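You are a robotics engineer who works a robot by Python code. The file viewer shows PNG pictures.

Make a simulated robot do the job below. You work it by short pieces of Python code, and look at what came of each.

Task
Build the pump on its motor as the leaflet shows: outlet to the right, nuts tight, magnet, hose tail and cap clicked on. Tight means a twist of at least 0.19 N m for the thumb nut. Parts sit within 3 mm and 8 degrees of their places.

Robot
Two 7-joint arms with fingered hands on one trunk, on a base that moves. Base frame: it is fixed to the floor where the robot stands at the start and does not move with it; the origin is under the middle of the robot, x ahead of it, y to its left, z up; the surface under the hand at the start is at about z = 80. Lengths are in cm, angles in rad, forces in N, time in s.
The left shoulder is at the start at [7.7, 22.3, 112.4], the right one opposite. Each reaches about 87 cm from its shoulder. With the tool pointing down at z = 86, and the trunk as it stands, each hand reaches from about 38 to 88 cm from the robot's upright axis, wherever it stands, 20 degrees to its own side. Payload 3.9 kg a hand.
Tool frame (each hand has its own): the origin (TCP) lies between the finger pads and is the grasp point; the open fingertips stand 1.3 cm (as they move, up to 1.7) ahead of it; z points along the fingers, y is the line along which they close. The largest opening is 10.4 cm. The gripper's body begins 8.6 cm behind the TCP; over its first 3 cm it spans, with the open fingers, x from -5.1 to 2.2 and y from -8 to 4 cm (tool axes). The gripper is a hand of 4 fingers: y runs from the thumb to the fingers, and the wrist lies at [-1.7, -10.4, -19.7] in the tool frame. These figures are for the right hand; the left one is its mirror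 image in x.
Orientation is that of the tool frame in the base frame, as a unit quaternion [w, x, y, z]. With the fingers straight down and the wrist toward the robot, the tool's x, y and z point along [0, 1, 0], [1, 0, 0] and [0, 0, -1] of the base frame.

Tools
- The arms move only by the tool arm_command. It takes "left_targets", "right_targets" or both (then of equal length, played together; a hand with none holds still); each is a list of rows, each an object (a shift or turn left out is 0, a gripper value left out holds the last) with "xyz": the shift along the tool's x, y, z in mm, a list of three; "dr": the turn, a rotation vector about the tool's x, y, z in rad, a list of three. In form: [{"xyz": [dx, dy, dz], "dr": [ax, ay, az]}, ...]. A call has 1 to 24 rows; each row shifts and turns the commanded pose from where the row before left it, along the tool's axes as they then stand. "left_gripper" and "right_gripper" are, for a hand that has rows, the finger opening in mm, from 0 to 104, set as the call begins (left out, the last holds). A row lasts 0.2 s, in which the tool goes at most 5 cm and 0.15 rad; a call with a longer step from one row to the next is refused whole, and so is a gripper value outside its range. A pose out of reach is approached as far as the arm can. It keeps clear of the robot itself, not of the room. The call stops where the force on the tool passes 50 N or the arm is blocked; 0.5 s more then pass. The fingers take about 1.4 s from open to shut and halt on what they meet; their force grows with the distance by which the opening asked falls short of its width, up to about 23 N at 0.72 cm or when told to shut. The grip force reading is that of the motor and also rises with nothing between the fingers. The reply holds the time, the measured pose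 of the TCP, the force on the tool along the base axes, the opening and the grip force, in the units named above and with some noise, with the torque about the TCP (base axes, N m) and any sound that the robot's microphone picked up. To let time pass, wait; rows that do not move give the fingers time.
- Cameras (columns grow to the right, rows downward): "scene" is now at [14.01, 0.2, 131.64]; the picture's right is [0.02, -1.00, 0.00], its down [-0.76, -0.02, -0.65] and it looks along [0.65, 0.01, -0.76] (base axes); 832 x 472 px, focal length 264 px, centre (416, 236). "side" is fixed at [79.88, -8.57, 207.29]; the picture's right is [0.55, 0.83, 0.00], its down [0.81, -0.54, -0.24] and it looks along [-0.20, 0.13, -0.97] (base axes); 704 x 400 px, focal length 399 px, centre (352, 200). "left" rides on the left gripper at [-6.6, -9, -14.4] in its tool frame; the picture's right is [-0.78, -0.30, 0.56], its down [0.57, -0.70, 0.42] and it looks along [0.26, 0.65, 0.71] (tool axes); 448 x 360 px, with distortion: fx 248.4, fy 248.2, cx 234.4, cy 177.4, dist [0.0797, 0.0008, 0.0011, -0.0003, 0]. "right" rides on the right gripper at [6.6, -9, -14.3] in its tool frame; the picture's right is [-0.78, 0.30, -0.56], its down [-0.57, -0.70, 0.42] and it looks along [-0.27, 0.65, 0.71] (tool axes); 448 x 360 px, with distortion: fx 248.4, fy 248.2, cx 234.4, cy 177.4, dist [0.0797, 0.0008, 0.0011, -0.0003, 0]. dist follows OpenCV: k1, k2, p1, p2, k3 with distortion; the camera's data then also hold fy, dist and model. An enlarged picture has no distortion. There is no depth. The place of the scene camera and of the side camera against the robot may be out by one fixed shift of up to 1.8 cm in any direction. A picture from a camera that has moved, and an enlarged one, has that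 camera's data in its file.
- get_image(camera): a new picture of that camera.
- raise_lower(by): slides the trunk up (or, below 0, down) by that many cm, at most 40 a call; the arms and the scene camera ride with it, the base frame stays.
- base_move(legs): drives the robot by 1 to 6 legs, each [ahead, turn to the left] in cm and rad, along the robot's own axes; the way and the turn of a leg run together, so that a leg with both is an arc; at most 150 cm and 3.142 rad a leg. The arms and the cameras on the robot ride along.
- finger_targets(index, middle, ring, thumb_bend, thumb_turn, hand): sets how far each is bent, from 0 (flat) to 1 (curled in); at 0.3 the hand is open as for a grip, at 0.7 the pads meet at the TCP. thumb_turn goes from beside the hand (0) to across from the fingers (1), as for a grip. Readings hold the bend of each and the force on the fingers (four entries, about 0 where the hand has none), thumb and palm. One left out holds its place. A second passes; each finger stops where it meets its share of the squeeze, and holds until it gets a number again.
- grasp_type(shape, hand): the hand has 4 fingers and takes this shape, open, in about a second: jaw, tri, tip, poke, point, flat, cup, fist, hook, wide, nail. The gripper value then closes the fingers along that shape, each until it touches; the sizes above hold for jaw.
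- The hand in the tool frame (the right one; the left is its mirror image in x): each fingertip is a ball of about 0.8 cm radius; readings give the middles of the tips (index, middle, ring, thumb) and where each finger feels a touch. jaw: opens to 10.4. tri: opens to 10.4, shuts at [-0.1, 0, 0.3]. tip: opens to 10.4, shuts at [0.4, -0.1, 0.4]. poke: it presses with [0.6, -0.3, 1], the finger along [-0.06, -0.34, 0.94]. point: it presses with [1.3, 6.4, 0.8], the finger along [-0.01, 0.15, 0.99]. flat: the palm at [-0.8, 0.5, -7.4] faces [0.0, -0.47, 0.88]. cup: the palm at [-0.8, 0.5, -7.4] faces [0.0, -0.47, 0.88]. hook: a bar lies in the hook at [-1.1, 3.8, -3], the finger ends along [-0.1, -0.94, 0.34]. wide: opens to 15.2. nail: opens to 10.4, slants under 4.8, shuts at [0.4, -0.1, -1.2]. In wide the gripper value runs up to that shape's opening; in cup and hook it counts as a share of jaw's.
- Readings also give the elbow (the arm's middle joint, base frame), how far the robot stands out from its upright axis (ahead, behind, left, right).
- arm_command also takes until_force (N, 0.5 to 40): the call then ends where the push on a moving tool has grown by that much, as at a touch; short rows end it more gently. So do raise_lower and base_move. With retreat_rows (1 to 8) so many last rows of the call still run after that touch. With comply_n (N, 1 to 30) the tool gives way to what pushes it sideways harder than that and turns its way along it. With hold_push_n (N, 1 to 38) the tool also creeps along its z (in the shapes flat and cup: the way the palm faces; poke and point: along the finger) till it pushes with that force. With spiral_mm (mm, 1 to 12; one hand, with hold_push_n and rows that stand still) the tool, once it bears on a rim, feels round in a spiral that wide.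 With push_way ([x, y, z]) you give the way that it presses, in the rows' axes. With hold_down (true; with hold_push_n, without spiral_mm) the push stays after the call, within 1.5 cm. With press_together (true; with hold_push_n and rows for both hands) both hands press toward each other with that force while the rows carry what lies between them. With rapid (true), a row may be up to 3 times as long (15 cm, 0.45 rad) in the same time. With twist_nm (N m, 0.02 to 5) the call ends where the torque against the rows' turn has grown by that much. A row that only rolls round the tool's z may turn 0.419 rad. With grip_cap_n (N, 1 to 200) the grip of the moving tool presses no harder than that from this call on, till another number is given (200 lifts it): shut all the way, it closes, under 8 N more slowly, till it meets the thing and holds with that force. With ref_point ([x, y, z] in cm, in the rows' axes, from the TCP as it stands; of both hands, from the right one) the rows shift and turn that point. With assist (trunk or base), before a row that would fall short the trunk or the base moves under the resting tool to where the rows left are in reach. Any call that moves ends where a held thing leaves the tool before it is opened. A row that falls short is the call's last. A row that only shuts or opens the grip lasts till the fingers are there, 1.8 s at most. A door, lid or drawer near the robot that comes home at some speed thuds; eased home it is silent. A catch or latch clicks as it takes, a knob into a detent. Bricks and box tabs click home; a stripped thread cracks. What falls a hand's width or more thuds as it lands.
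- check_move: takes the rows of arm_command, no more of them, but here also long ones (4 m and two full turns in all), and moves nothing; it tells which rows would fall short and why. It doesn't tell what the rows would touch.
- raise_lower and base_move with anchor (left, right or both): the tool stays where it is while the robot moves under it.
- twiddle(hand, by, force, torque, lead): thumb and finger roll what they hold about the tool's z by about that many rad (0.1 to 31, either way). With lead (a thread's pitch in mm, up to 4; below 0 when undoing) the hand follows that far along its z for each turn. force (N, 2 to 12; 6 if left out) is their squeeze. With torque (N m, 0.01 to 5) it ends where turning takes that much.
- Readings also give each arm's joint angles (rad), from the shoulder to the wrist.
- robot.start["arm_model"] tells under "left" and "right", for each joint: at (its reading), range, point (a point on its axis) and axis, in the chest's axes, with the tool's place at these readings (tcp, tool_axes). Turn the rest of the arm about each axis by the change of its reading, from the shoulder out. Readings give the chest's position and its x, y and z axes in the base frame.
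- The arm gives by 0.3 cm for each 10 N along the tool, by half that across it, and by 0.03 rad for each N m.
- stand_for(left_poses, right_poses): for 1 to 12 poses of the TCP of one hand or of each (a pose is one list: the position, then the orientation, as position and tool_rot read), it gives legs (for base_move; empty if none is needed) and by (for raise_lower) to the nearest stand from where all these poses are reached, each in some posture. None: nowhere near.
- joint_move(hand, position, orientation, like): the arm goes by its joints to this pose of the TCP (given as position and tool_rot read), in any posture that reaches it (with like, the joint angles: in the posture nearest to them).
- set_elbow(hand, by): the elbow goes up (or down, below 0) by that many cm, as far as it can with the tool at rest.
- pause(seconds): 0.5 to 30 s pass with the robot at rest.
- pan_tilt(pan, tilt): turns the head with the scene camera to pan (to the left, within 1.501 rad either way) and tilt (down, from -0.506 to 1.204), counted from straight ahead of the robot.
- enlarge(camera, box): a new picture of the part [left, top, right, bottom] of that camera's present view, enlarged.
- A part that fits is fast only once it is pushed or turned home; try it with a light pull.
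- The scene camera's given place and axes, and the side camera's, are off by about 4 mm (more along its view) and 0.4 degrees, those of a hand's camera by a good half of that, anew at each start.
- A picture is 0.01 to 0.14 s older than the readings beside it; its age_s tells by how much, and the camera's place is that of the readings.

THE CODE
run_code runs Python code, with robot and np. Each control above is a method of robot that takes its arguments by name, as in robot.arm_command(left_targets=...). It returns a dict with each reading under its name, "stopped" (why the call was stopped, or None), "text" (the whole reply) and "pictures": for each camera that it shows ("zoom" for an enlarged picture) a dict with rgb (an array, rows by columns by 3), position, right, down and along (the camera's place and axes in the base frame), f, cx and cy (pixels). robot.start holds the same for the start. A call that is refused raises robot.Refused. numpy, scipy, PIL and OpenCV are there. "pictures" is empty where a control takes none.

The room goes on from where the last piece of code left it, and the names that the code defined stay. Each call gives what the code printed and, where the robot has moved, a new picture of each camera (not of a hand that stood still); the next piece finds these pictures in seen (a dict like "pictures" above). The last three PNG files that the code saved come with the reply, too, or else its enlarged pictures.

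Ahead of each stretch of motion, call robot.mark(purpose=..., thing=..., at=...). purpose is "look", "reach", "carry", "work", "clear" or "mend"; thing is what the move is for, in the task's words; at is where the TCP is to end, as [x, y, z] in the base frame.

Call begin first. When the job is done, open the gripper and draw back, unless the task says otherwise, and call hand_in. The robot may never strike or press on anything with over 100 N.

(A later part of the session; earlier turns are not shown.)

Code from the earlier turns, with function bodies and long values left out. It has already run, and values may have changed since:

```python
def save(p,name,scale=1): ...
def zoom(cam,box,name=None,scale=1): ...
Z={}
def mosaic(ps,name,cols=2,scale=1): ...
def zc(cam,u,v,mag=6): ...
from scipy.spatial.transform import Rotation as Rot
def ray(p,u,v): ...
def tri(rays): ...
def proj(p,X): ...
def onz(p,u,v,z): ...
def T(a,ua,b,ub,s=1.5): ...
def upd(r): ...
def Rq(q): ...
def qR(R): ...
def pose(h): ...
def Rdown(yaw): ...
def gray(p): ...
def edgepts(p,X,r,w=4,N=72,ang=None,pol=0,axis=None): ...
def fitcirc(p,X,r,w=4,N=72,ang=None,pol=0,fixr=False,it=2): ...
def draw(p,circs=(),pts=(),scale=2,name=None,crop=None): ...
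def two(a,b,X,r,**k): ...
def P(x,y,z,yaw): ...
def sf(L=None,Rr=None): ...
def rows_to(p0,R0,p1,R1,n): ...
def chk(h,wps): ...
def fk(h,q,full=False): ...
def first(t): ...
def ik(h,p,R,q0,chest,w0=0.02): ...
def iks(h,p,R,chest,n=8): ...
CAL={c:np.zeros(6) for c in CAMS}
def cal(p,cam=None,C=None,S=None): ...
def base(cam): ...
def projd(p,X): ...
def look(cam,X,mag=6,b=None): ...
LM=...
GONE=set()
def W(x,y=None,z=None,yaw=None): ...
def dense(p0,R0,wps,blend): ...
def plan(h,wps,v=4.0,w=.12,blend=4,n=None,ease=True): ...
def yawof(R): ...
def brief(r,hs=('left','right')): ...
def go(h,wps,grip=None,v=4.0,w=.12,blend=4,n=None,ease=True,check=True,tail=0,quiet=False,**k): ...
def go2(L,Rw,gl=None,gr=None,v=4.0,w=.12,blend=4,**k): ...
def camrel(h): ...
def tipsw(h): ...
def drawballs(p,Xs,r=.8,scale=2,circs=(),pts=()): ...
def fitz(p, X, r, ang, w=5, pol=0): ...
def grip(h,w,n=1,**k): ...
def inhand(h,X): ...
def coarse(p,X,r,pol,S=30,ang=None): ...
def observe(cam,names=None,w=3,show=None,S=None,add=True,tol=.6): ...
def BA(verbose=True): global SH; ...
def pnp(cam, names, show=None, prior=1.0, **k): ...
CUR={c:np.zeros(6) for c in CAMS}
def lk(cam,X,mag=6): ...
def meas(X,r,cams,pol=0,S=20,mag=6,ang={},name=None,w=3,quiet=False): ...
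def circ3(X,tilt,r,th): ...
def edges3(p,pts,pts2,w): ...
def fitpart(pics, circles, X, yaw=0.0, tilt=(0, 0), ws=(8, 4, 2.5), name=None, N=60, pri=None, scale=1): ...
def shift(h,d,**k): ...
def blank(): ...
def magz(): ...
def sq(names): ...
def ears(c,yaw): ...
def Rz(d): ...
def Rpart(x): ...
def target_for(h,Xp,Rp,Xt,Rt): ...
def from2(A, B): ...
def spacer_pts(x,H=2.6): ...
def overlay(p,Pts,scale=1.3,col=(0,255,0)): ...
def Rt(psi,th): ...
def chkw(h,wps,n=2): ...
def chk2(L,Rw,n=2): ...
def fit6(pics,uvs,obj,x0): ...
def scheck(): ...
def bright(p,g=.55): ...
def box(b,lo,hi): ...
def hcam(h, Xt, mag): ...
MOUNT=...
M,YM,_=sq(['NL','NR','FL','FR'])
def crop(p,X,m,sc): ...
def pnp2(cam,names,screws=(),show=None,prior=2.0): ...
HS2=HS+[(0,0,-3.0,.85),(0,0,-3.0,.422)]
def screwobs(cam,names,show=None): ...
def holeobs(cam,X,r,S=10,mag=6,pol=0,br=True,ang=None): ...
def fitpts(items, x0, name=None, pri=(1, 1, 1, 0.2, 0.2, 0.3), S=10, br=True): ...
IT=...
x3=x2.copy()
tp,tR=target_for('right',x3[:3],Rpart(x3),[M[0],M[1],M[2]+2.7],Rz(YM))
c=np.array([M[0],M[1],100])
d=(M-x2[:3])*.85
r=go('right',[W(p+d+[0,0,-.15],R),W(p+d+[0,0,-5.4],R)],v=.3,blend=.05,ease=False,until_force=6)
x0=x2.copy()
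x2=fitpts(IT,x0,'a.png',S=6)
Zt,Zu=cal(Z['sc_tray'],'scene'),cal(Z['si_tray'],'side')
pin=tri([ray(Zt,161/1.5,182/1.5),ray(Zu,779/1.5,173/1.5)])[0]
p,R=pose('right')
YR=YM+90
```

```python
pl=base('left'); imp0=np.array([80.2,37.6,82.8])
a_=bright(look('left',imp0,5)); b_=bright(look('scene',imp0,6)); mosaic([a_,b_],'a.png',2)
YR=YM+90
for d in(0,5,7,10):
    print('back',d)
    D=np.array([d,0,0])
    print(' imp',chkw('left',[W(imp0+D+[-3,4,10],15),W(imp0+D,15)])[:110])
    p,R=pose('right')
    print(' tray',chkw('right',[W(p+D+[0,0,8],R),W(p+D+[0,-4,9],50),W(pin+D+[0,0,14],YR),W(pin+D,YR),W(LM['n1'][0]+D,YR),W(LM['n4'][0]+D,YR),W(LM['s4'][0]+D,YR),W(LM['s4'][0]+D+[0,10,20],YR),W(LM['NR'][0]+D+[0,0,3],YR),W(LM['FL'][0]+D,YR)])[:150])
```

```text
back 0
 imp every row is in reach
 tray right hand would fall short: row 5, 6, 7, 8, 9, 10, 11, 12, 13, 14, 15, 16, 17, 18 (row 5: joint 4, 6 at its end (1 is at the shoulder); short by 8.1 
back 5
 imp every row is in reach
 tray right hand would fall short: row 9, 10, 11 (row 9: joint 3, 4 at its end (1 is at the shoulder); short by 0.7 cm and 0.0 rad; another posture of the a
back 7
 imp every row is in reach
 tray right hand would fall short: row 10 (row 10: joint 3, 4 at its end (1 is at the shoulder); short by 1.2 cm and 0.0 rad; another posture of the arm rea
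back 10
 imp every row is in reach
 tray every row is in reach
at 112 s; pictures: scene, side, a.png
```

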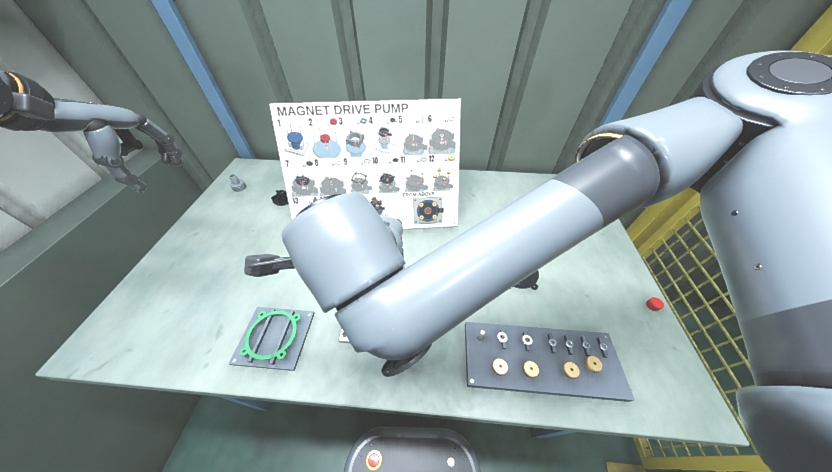

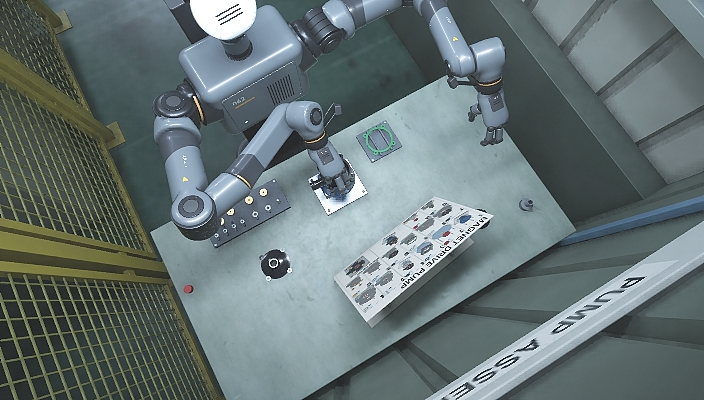

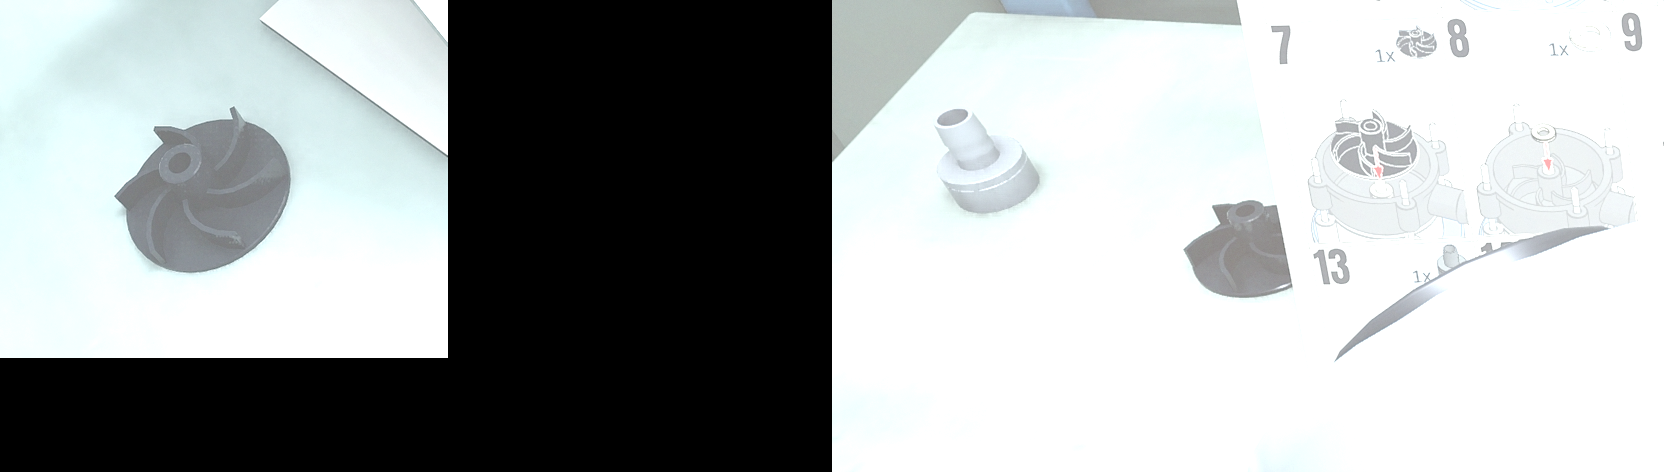

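```python
X,e=tri([ray(a_,179,163),ray(b_,1245-832,210)]);print(X,e)
Fa=fitcirc(a_,X,.42,w=4);Fb=fitcirc(b_,X,.42,w=3);IMP,e=tri([ray(a_,*Fa['uv']),ray(b_,*Fb['uv'])]);print(IMP,e,Fa['r'],Fb['r'])
print('hub r',fitcirc(a_,IMP,.85,w=4)['r'])
for z in(80.1,80.4): F=fitcirc(a_,[IMP[0],IMP[1],z],3.3,w=12,ang=(130,330)); print(z,F['X'],F['r'],F['n'])
for uv in[(234,107),(155,128),(115,197),(162,250),(243,238),(276,170)]:
    o,d=ray(a_,*uv); r_=3.3; A=d[:2]@d[:2];B=2*d[:2]@(o[:2]-IMP[:2]);C=(o[:2]-IMP[:2])@(o[:2]-IMP[:2])-r_**2;D=B*B-4*A*C
    print(uv,[ (o+d*(-B+s*np.sqrt(max(D,0)))/2/A).round(1) for s in(1,-1)])
Zt_=cal(Z['si_imp'],'side'); TAIL,e=tri([ray(b_,955-832,118),ray(Zt_,1209-704,553-400)]);print('tail',TAIL,e)
for d in(0,10):
  for y in(-15,0,15):
    D=np.array([d,0,0]);print(d,y,chkw('left',[W(IMP+D+[-3,4,10],y),W(IMP+D,y)])[:110],(IMP+Rdown(y)@[-6.9,-10,-15.4]).round(1))
blank()
```

```text
[82.229 38.484 82.688] [np.float64(0.03683131113291535), np.float64(0.036831311132906136)]
[82.218 38.471 82.665] [np.float64(0.0507894189195352), np.float64(0.0507894189195488)] 0.44322963269041354 0.43827504173709864
hub r 0.8484013201286723
80.1 [82.373 38.482 80.1  ] 3.3592186008511047 68
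80.4 [82.139 38.487 80.4  ] 3.333540230216697 67
(234, 107) [array([83.7, 35.5, 81.4]), array([80.1, 36. , 85.7])]
(155, 128) [array([85.5, 38.3, 81.4]), array([78.9, 38.4, 88.8])]
(115, 197) [array([84.1, 41.2, 81.4]), array([80. , 40.9, 86.2])]
(162, 250) [array([84. , 41.2, 76.9]), array([80.1, 41. , 82.2])]
(243, 238) [array([85.5, 38.3, 71.9]), array([78.9, 38.5, 81.2])]
(276, 170) [array([83.9, 35.6, 76.5]), array([80. , 36. , 81.7])]
tail [86.635 53.583 84.427] [np.float64(0.0544807225548565), np.float64(0.0544807225548608)]
0 -15 every row is in reach [70.8 34.4 98.1]
0 0 every row is in reach [72.2 31.6 98.1]
0 15 every row is in reach [74.3 29.2 98.1]
10 -15 left hand would fall short: row 2, 3, 4 (row 2: the arm is stretched; short by 1.0 cm and 0.0 rad; no clear po [70.8 34.4 98.1]
10 0 left hand would fall short: row 3, 4 (row 3: the arm is stretched; short by 0.9 cm and 0.0 rad; no clear postu [72.2 31.6 98.1]
10 15 left hand would fall short: row 4 (row 4: the arm is stretched; short by 3.7 cm and 0.0 rad; the last pose is  [74.3 29.2 98.1]
at 115 s; pictures: scene, side, z.png
```

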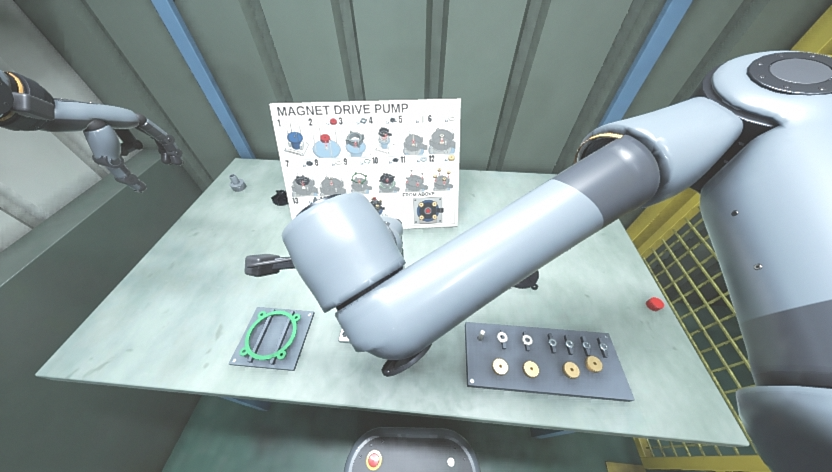

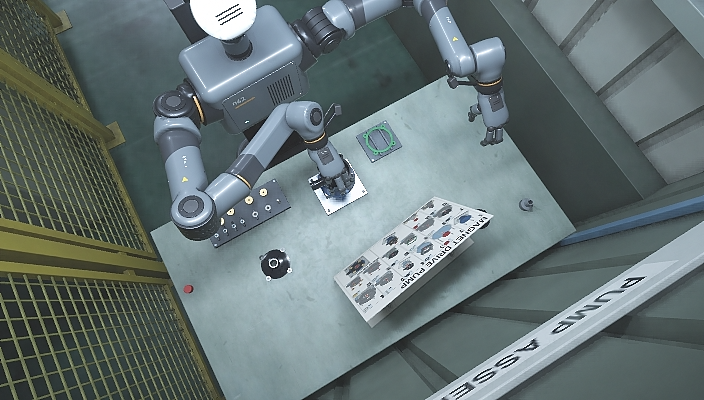

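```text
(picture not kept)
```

```python
p,R=pose('right'); Ri=Rdown(-10)
robot.mark(purpose='reach',thing='impeller',at=[IMP[0],IMP[1],IMP[2]])
go2([W(IMP+[-5,3,13],Ri),W(IMP+[0,0,8],Ri),W(IMP+[0,0,3.2],Ri)],[W(p+[0,0,8],R),W(p+[5,-9,10],25)],gl=32,blend=3,v=3.5)
camrel('left')
LM['imp']=[IMP.copy(),.44,0]; LM['tail']=[TAIL.copy(),.72,0]
c=np.array([M[0],M[1],96.65])
xH=fitpart([bright(lk('scene',c)),bright(lk('side',c))],HS2[4:],c,yaw=YM,ws=(6,4,2));print(xH[:3]-M)
CUR['left']=np.zeros(6)
t=tipsw('left')
q=bright(lk('left',IMP+[0,0,1.5],2.5));F=fitcirc(q,coarse(q,IMP,.44,0,15),.44,w=3);print(F['X']-IMP,F['r'],F['n'])
mosaic([drawballs(look('scene',IMP+[0,0,2],6),t,scale=1),drawballs(q,t,scale=1.3,circs=[(IMP,.44),(IMP,.85)])],'a.png',2)
```

```text
t 117.9 stopped None ["left joints allow a turn about the tool's z of: [0.698, -1.745]", "right joints allow a turn about the tool's z of: [2.443, -4.014]"] chest [10.0, 0.01, 112.52]
left [82.31 38.3  85.98] yaw -9.82 z-ax [ 0.001 -0.002] F [-0.2, 0.0, -0.2] M [0.0, 0.0, -0.02] w 3.23 gf 0.0 [0.0, 0.0, 0.0, 0.0, 0.0, 0.0]
   tips [[-0.9, 2.47, 0.35], [1.09, 2.33, 0.43], [2.99, -0.69, -5.34], [0.06, -2.51, 0.32]] bend [0.58, 0.58, 0.95, 0.57, 1.0] q [0.8, 0.99, -0.64, 1.27, 1.12, -0.99, 0.13] []
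right [ 52.87  -2.96 105.7 ] yaw 25.07 z-ax [0.001 0.002] F [1.2, -0.3, -0.1] M [-0.01, 0.02, 0.0] w 9.57 gf 0.1 [0.1, 0.0, 0.1, 0.0, 0.0, 0.1]
   tips [[1.22, 5.77, 0.29], [-1.12, 6.05, 0.43], [-2.99, -0.65, -5.45], [0.02, -5.99, 0.13]] bend [0.31, 0.3, 0.95, 0.36, 0.98] q [1.02, 0.88, -0.61, 2.51, 1.09, -1.77, 1.1] []
left cam in tool [ -6.76   -9.204 -14.205] rot [-0.632 -0.819 -2.441] read-fk [ 0.105 -0.073  0.03 ] cam-fk [ -6.772  -9.096 -14.25 ] [-0.629 -0.821 -2.441]
fit X [47.894  6.062 96.691] tilt deg [-0.01 -0.02] yaw -17.34 inl 412/426 sd [0.   0.   0.01 0.13 0.11 0.56]
[ 0.056 -0.001 -2.246]
[-0.221  0.005  0.   ] 0.44267610168614163 71
at 119 s; pictures: scene, right, left, side, a.png
```

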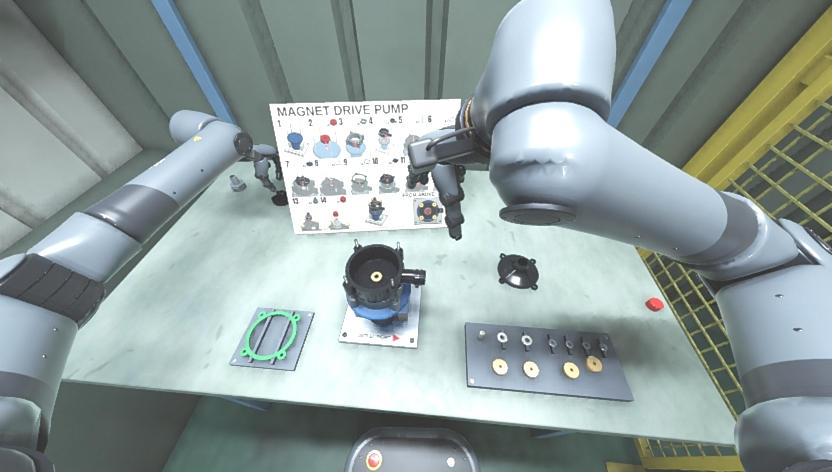

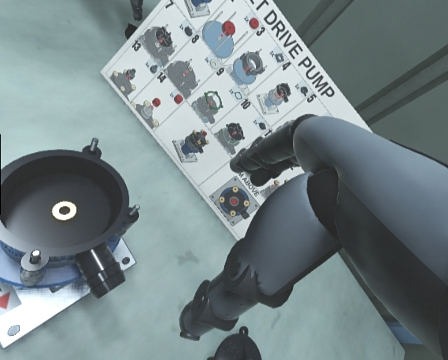

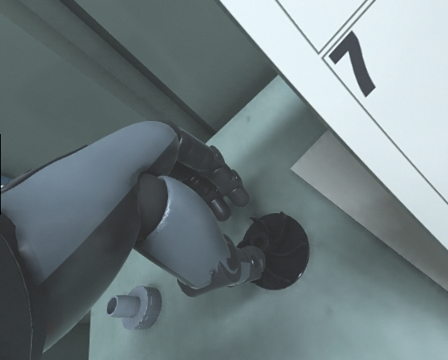

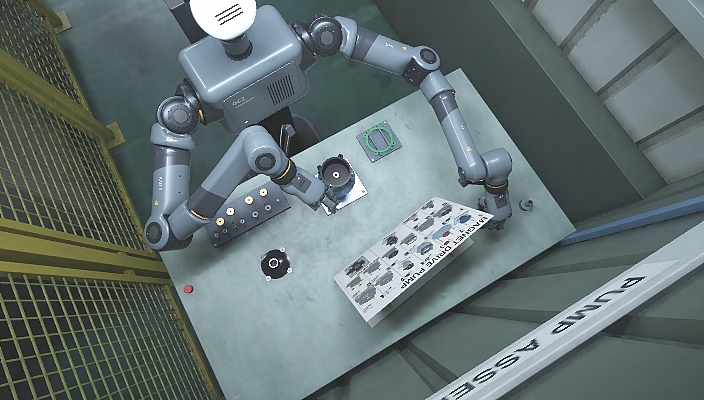

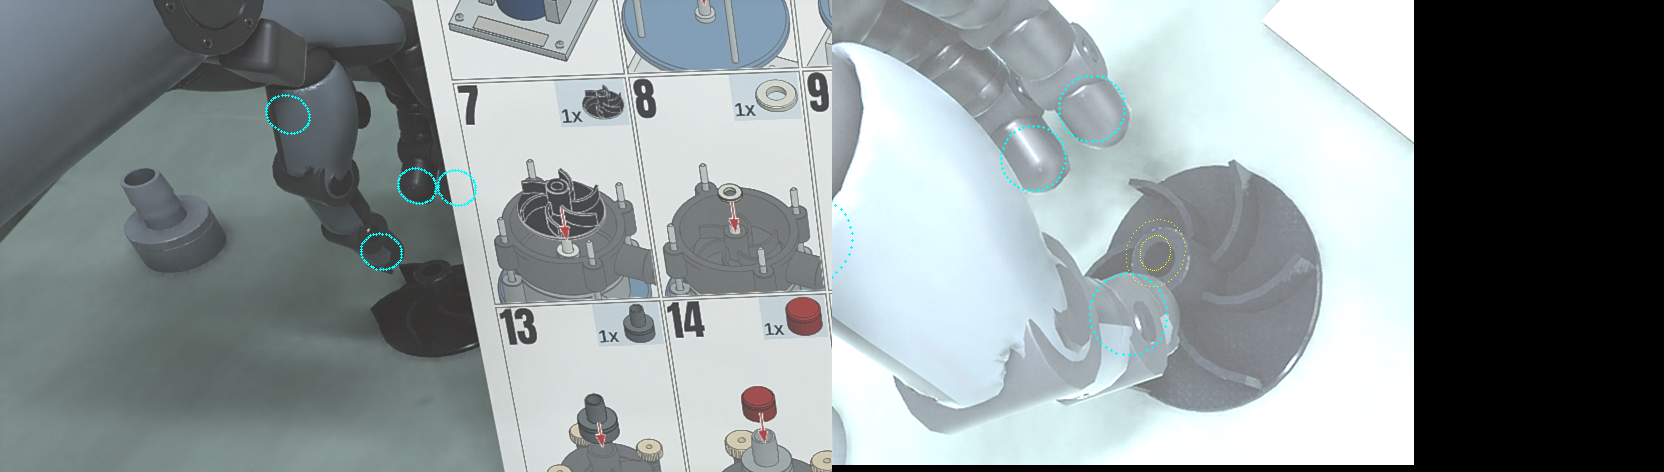

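```python
def tcpc(h):
    # TCP pose from the hand camera's (corrected) place and its mount
    b=cal(robot.get_image(camera=h)['pictures'][h],h,CAL[h]+CUR[h]); Rc=np.c_[b['right'],b['down'],b['along']]
    Rn=Rot.from_rotvec(MOUNT[h][1]).as_matrix(); Rm_=Rn@Rot.from_rotvec(CAL[h][3:]).as_matrix(); tm=MOUNT[h][0]+Rn@CAL[h][:3]
    R=Rc@Rm_.T; return b['position']-R@tm,R
IMP2,e=tri([ray(q,*F['uv']),ray(b_,*Fb['uv']),ray(a_,*Fa['uv'])]);print(IMP2,e)
pc,Rc=tcpc('left');p,R=pose('left');print(pc,p)
print('vane tops',[fitz(q,[IMP2[0],IMP2[1],z],3.33,(170,260)) for z in(80.3,)])
hub=onz(q,*F['uv'],IMP2[2]);print(hub)
pm=(pc*2+p)/3
tgt=hub+[0,0,-.38+.38]-R@np.array([.05,-.05,0])
robot.mark(purpose='reach',thing='impeller',at=tgt.tolist())
r=go('left',[W(p+tgt-pm,Ri)],v=.6,until_force=2.5)
q=bright(lk('left',hub,3));F=fitcirc(q,coarse(q,hub,.44,0,15),.44,w=3);pc,Rc=tcpc('left');print(Rc.T@(F['X']-pc),inhand('left',F['X']))
mosaic([drawballs(look('scene',IMP+[0,0,2],6),tipsw('left'),scale=1),drawballs(q,tipsw('left'),scale=1.3)],'a.png',2)
```

```text
[82.053 38.439 82.766] [np.float64(0.10031082030552685), np.float64(0.04655252383331242), np.float64(0.11179026365597493)]
[82.112 38.274 85.848] [82.31 38.3  85.98]
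vane tops [(np.float64(80.251), np.float64(0.122))]
[81.94  38.446 82.766]
t 123.2 stopped None ["left joints allow a turn about the tool's z of: [0.698, -1.745]"] chest [9.99, -0.01, 112.52]
left [82.01 38.5  82.77] yaw -10.39 z-ax [0.002 0.001] F [0.2, -0.5, 0.0] M [-0.01, -0.01, 0.0] w 3.23 gf 0.1 [0.0, 0.1, 0.1, 0.1, 0.0, 0.0]
   tips [[-0.9, 2.47, 0.35], [1.09, 2.33, 0.43], [2.99, -0.69, -5.34], [0.06, -2.51, 0.32]] bend [0.58, 0.58, 0.95, 0.57, 1.0] q [0.76, 0.96, -0.65, 1.24, 1.11, -0.93, 0.11] []
[ 0.101  0.204 -0.01 ] [0.032 0.017 0.004]
at 124 s; pictures: scene, left, side, a.png
```

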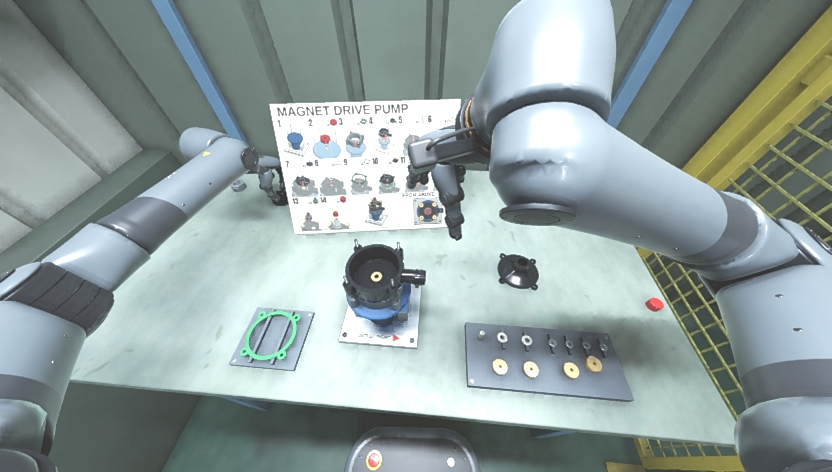

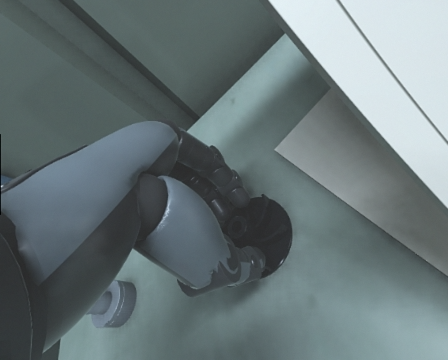

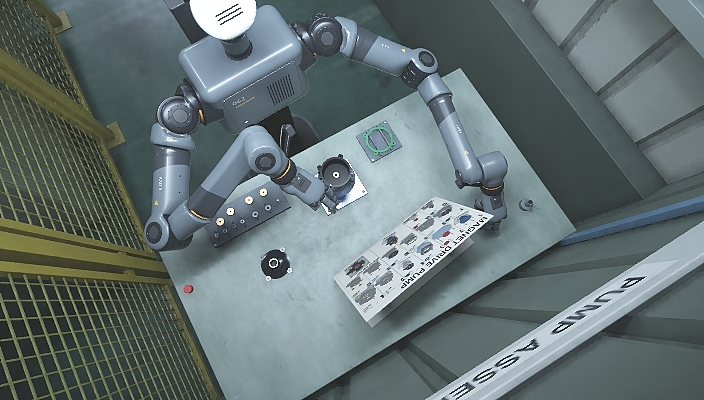

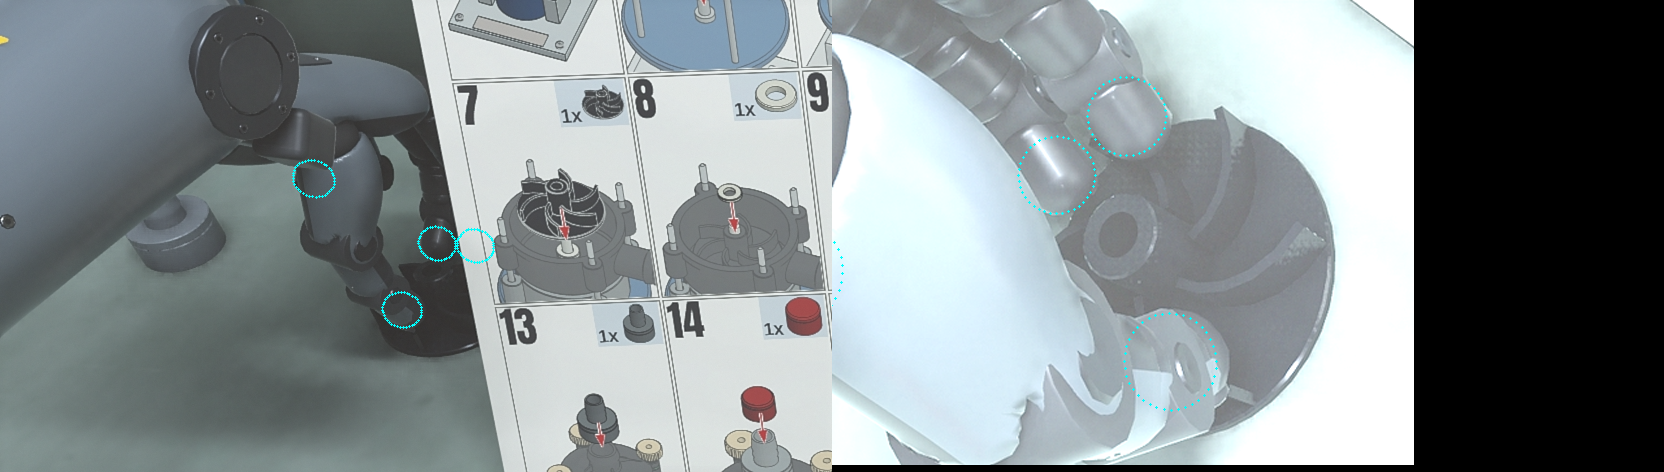

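```python
GONE.add('imp')
grip('left',0,n=7,grip_cap_n=13)
q=bright(lk('left',hub,3));F=fitcirc(q,coarse(q,hub,.44,0,15),.44,w=3);pc,Rc=tcpc('left');print(Rc.T@(F['X']-pc),inhand('left',F['X']))
save(q,'a.png',1.3)
```

```text
t 128.6 stopped None ["left joints allow a turn about the tool's z of: [0.698, -1.745]"] chest [9.99, -0.01, 112.52]
left [82.01 38.53 82.75] yaw -10.39 z-ax [0.002 0.001] F [0.1, 0.7, 0.6] M [0.01, -0.03, 0.02] w 0.76 gf 12.9 [5.8, 6.5, 0.1, 0.0, 11.3, 0.1]
   tips [[-0.8, 0.99, 0.41], [1.1, 0.76, 0.23], [2.97, -0.48, -6.44], [-0.03, -1.37, 0.23]] bend [0.69, 0.7, 1.0, 0.65, 1.0] q [0.76, 0.96, -0.65, 1.24, 1.11, -0.93, 0.11] [('left_mean force', [0.13, -0.01, 0.1]), ('left_touch', [[-0.37, 0.57, 0.44], [0.67, 0.36, 0.44], None, [0.0, -0.87, 0.18]])]
[ 0.001 -0.071 -0.018] [-0.076 -0.243 -0.017]
at 129 s; pictures: scene, left, side, a.png
```

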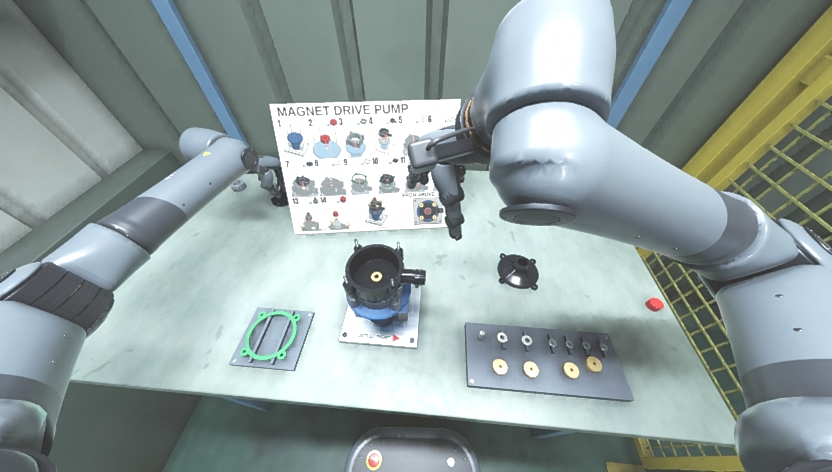

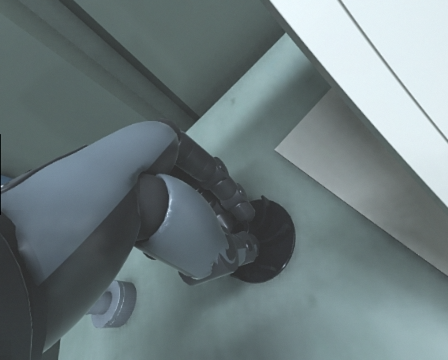

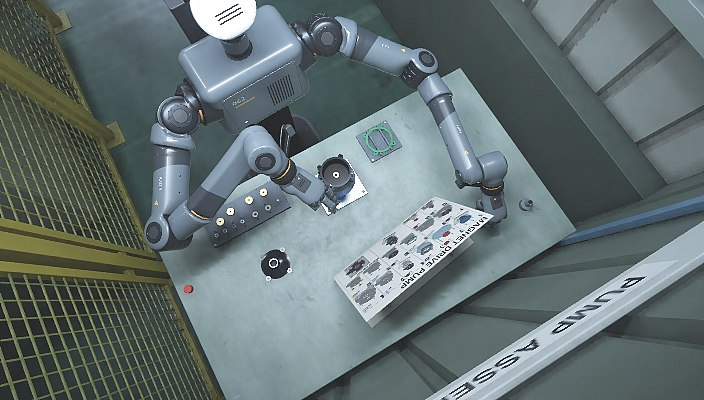

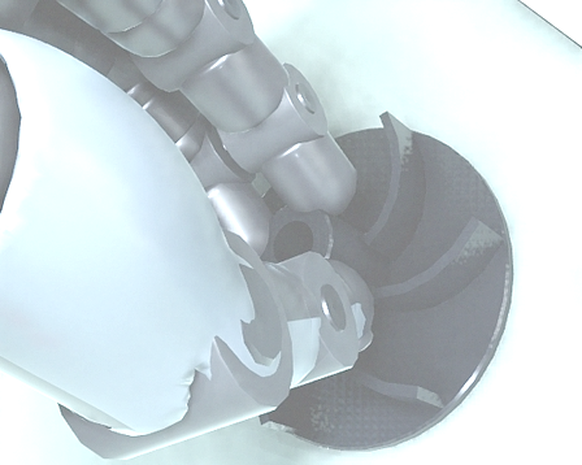

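```python
p,R=pose('left')
robot.mark(purpose='carry',thing='impeller',at=[56,44,85.5])
go('left',[W(p+[-.5,.3,2.8],R),W(66,44,85.5,-25)],v=2.5,blend=2)
robot.mark(purpose='reach',thing='shaft pin',at=[pin[0],pin[1],pin[2]-.2])
r=upd(robot.base_move(legs=[[-10,0]]));brief(r)
r=upd(robot.grasp_type(shape='tip',hand='right'));brief(r,['right'])
LM['bush']=[xH[:3]+[0,0,-3.0],.422,1]
print(observe('scene',['NL','NR','FL','FR','w1','w2','n1','n2','n4','gNR','gFL','cov','bush']))
blank()
```

```text
t 131.7 stopped None ["left joints allow a turn about the tool's z of: [2.793, -2.967]"] chest [10.0, 0.0, 112.47]
left [65.89 43.89 85.68] yaw -24.81 z-ax [-0.001  0.002] F [0.1, 0.2, -0.4] M [-0.02, 0.02, -0.02] w 0.78 gf 12.8 [5.9, 7.0, 0.0, 0.0, 11.2, 0.1]
   tips [[-0.8, 0.99, 0.41], [1.1, 0.76, 0.23], [2.97, -0.48, -6.44], [-0.03, -1.37, 0.23]] bend [0.69, 0.7, 1.0, 0.65, 1.0] q [0.16, 1.48, -0.28, 1.79, 1.57, -0.84, -0.18] [('left_touch', [[-0.39, 0.55, 0.39], [0.65, 0.39, 0.25], None, [-0.03, -0.84, 0.19]])]
t 133.5 stopped None [] chest [-0.01, 0.06, 112.51]
left [55.93 43.88 85.57] yaw -24.81 z-ax [-0.004  0.002] F [-0.1, 0.6, -0.6] M [0.01, 0.02, 0.02] w 0.74 gf 13.1 [6.1, 6.6, 0.0, 0.1, 11.0, 0.1]
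   tips [[-0.8, 0.99, 0.41], [1.01, 0.76, 0.39], [2.97, -0.48, -6.44], [-0.03, -1.37, 0.23]] bend [0.69, 0.7, 1.0, 0.65, 1.0] q [0.16, 1.48, -0.28, 1.79, 1.57, -0.84, -0.18] [('left_touch', [[-0.42, 0.56, 0.47], [0.7, 0.41, 0.33], None, [-0.01, -0.83, 0.17]])]
right [ 42.82  -3.12 105.49] yaw 24.91 z-ax [0.003 0.001] F [-0.6, -0.9, 0.8] M [0.01, -0.02, -0.02] w 9.57 gf 0.0 [0.1, 0.0, 0.0, 0.1, 0.0, 0.1]
   tips [[1.22, 5.77, 0.29], [-1.12, 6.05, 0.43], [-2.99, -0.65, -5.45], [0.02, -5.99, 0.13]] bend [0.31, 0.3, 0.95, 0.36, 0.98] q [1.02, 0.88, -0.61, 2.51, 1.09, -1.77, 1.1] []
t 134.4 stopped None [] chest [0.09, 0.09, 112.49]
right [ 42.87  -3.11 105.69] yaw 24.91 z-ax [0.003 0.001] F [-0.6, -0.8, -0.4] M [-0.04, -0.01, -0.02] w 9.21 gf 0.1 [0.0, 0.0, 0.0, 0.0, 0.1, 0.1]
   tips [[1.18, 5.83, 0.3], [-1.14, -0.31, -3.94], [-2.99, -0.65, -5.45], [0.02, -5.99, 0.13]] bend [0.31, 0.9, 0.95, 0.36, 0.98] q [1.02, 0.88, -0.61, 2.51, 1.09, -1.77, 1.1] []
[('NL', (0.01, -0.01)), ('NR', (0.01, -0.01)), ('w1', (0.0, -0.01)), ('w2', (0.0, -0.01)), ('n1', (0.0, -0.01)), ('n2', (0.0, -0.01)), ('n4', (0.0, -0.01)), ('gNR', (0.0, -0.01)), ('gFL', (0.01, -0.01)), ('cov', (0.0, -0.01)), ('bush', (-0.0, -0.01))]
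at 138 s; pictures: scene, right, left, side, z.png
```

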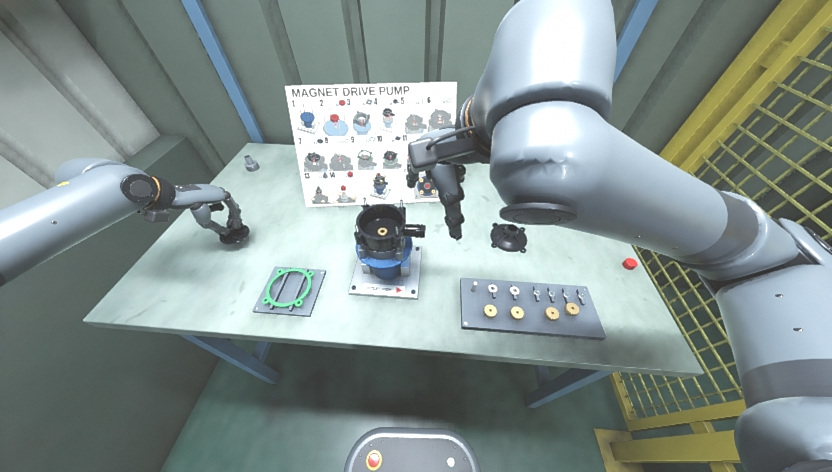

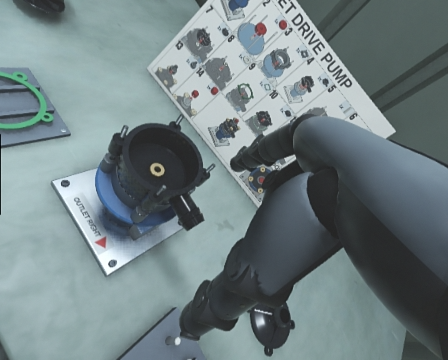

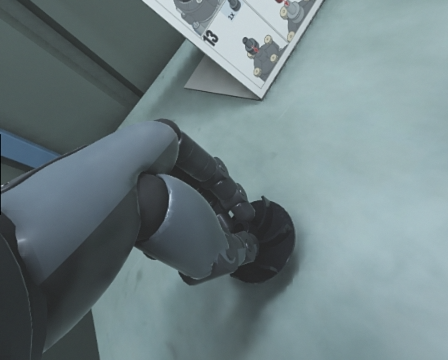

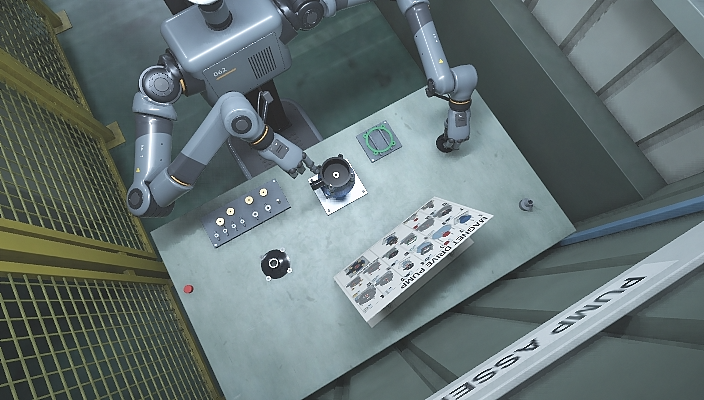

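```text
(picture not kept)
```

```python
CUR['right']=np.zeros(6)
print(observe('right',['NL','NR','FL','FR','bush','gFR','gNR']))
Rr=Rdown(YR); PT=np.array([.4,-.1,.38])
tp=pin+[0,0,-.55]-Rr@PT
robot.mark(purpose='reach',thing='shaft pin',at=tp.tolist())
go('right',[W(tp+[0,0,11],Rr),W(tp+[0,0,3.2],Rr)],grip=22,blend=5,v=3.5)
TRAY=['w1','w2','n1','n2','n3','n4','s1','s2','s3','s4']
print(observe('right',TRAY+['NL','NR','FL','FR','cov'],show='b.png'));camrel('right')
t=tipsw('right')
mosaic([drawballs(look('scene',pin+[0,0,1],6),t,scale=1,pts=[pin]),drawballs(look('right',pin+[0,0,1.5],2),t,scale=1.3,pts=[pin])],'a.png',2)
```

```text
[('NL', (0.01, -0.04)), ('NR', (0.01, -0.03)), ('FR', (0.01, -0.02)), ('bush', (0.02, -0.02)), ('gFR', (0.04, 0.01))]
t 144.6 stopped None ["right joints allow a turn about the tool's z of: [2.094, -3.142]"] chest [0.08, 0.09, 112.49]
right [ 42.52 -12.34  87.41] yaw 86.45 z-ax [0.    0.006] F [-0.7, 0.0, -0.6] M [-0.02, 0.0, -0.03] w 2.16 gf 0.1 [0.1, 0.1, 0.0, 0.0, 0.0, 0.0]
   tips [[0.89, 1.71, 0.4], [-1.09, -0.36, -4.59], [-2.99, -0.65, -5.45], [-0.02, -2.04, 0.33]] bend [0.62, 0.93, 0.95, 0.62, 1.0] q [0.25, 0.7, -0.23, 2.3, 1.34, -1.62, -0.56] []
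[('n1', (0.01, -0.03)), ('n2', (0.02, -0.03))]
right cam in tool [  6.636  -9.113 -14.314] rot [-0.628  0.819  2.44 ] read-fk [-0.093  0.075  0.157] cam-fk [  6.755  -9.06  -14.449] [-0.63   0.821  2.441]
at 145 s; pictures: scene, right, side, b.png, a.png
```

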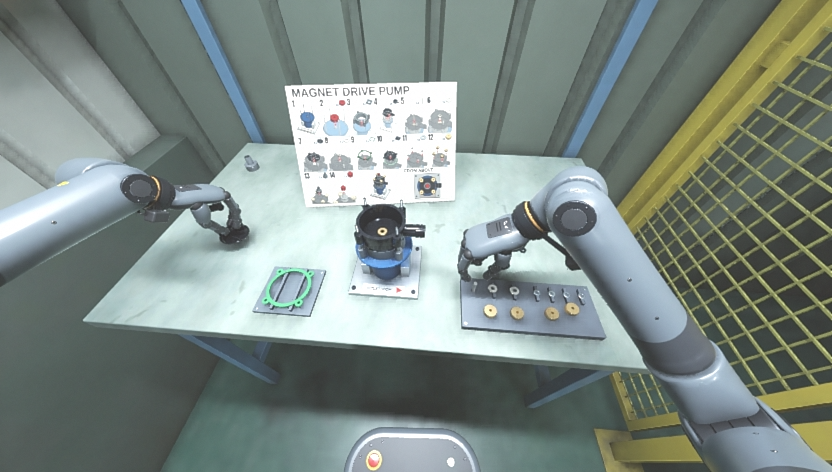

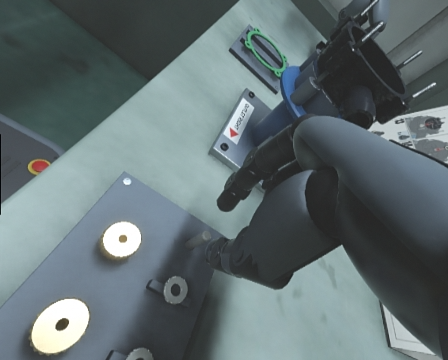

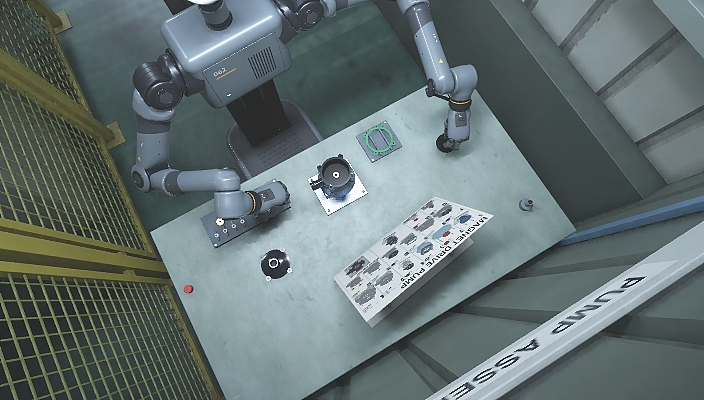

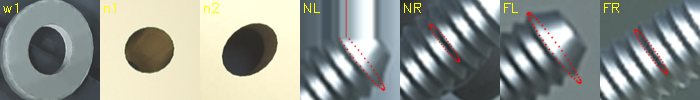

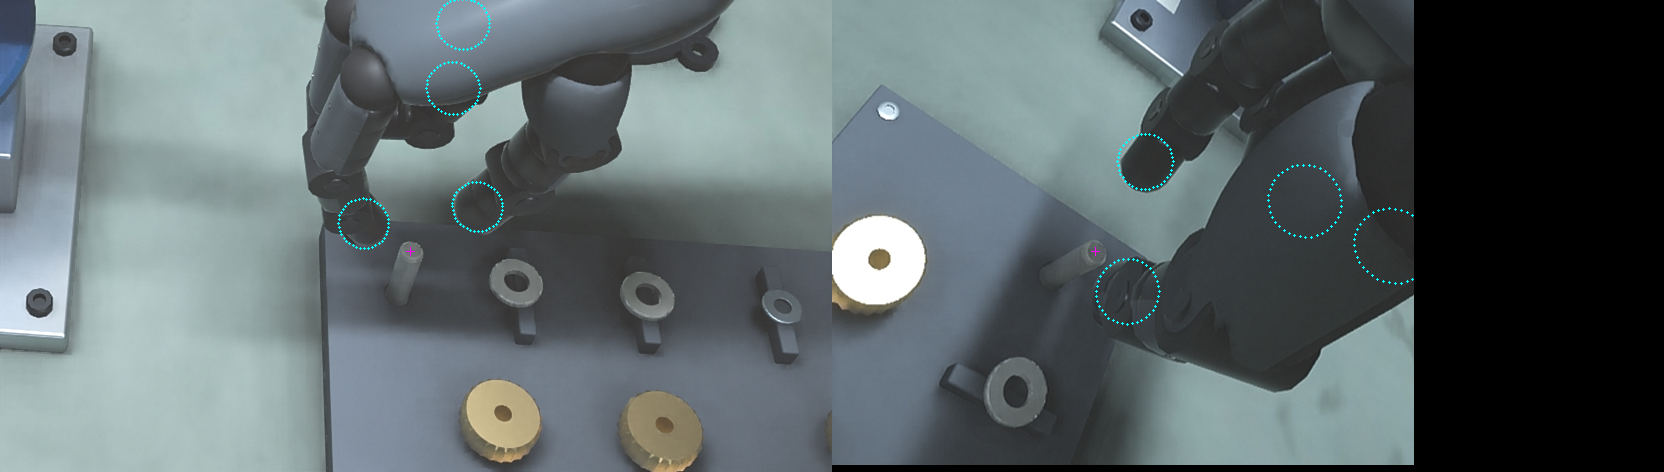

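```python
pnp2('right',['n1','n2','w1'])
def best(h):
    pc,Rc=tcpc(h);p,R=pose(h);return pc,Rc
def goto(h,tp,tR,**k):
    # move so that the camera-derived TCP ends at tp,tR
    pc,Rc=best(h);p,R=pose(h);return go(h,[W(p+np.array(tp)-pc,tR@Rc.T@R)],**k)
pinT=meas(pin,.3,['right','scene'],S=8,mag=6,name='b.png');print(best('right')[0],pose('right')[0])
tp=pin+[0,0,-.6]-Rr@PT
goto('right',tp,Rr,v=.9,quiet=True)
pnp2('right',['n1','n2','w1']);pc,Rc=best('right');print('pin in tool',Rc.T@(pin-pc),inhand('right',pin))
```

```text
pnp ['n1', 'n2'] d [-0.004 -0.031  0.015] [0.  0.  0.1] res sig 0.03
   right [ 42.212 -12.554  84.592] r 0.306 rms 0.41 n 55
   scene [ 42.249 -12.616  84.592] r 0.326 rms 0.44 n 45
  -> [ 42.186 -12.595  84.681] gap [0.009 0.009]
[ 42.417 -12.395  87.292] [ 42.52 -12.34  87.41]
pnp ['n1', 'n2'] d [-0.035 -0.038 -0.079] [-0.1 -0.   0.2] res sig 0.11
pin in tool [ 0.319 -0.091 -0.001] [ 0.524 -0.077  0.088]
at 146 s; pictures: scene, right, side, b.png
```

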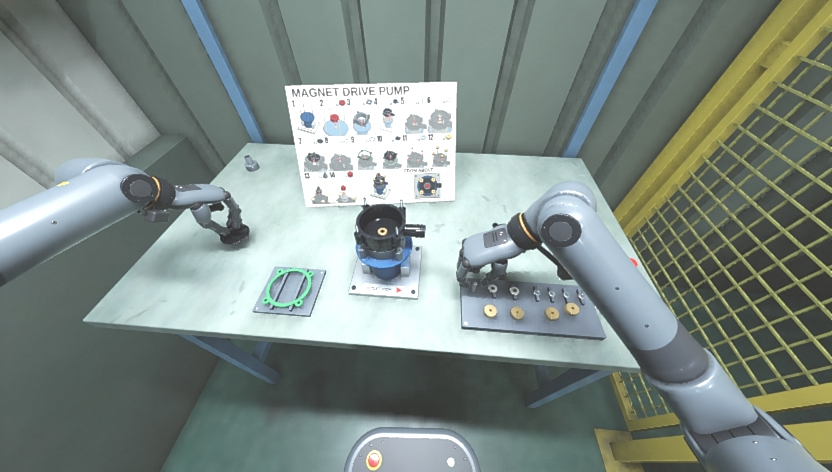

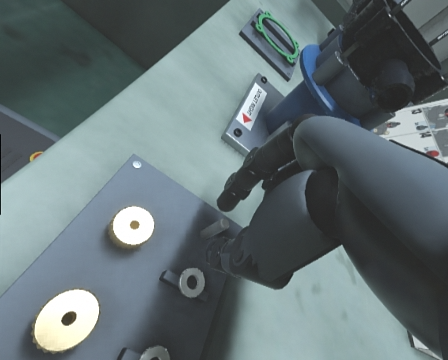

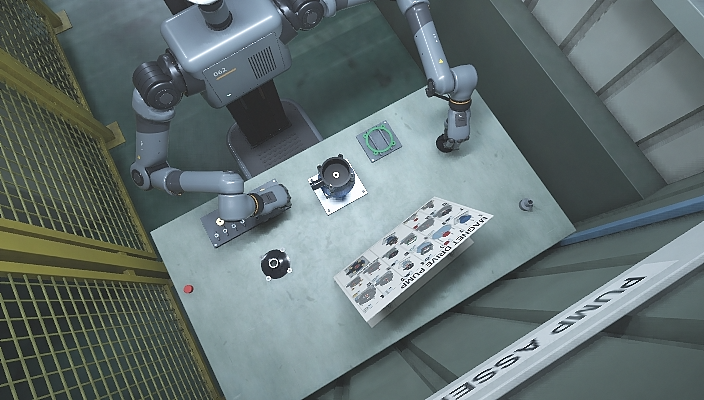

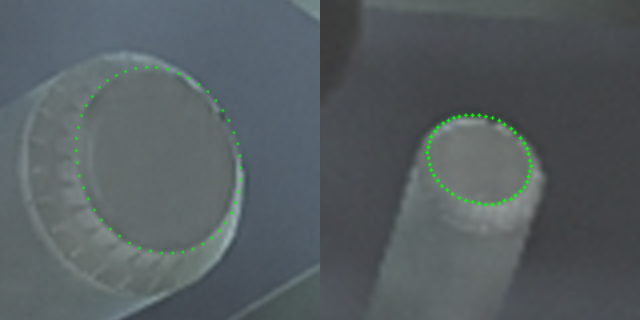

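```python
r=upd(robot.arm_command(right_targets=[{'xyz':[0,0,2.5]}]+[{'xyz':[0,0,0]}]*7,right_gripper=0,grip_cap_n=9));brief(r,['right'])
pnp2('right',['n1','n2','w1']);pc,Rc=best('right');print('pin in tool',Rc.T@(pin-pc),inhand('right',pin))
mosaic([crop(bright(look('scene',pin,6)),pin+[0,0,-1],110,2),crop(bright(lk('right',pin,4)),pin+[0,0,-1],150,1.5)],'a.png',2)
```

```text
t 147.9 stopped None ["right joints allow a turn about the tool's z of: [2.443, -3.142]"] chest [0.08, 0.1, 112.49]
right [ 42.76 -12.49  84.42] yaw 86.56 z-ax [-0.    -0.004] F [-0.4, 0.0, -1.2] M [0.02, -0.02, 0.0] w 0.56 gf 8.3 [7.9, 0.0, 0.0, 0.0, 7.5, 0.0]
   tips [[0.7, 0.81, 0.4], [-1.08, -0.27, -5.21], [-2.96, -0.72, -6.09], [-0.12, -0.9, 0.2]] bend [0.7, 0.98, 1.0, 0.68, 1.0] q [0.21, 0.7, -0.28, 2.27, 1.28, -1.57, -0.61] [('right_mean force', [0.01, 0.21, 0.13]), ('right_touch', [[0.58, 0.37, 0.31], None, None, [0.22, -0.25, 0.2]])]
pnp ['n1', 'n2'] d [-0.08  -0.109  0.003] [ 0.3 -0.3 -0.2] res sig 0.17
pin in tool [ 0.336 -0.106 -0.195] [ 0.591 -0.132 -0.172]
at 148 s; pictures: scene, right, side, a.png
```

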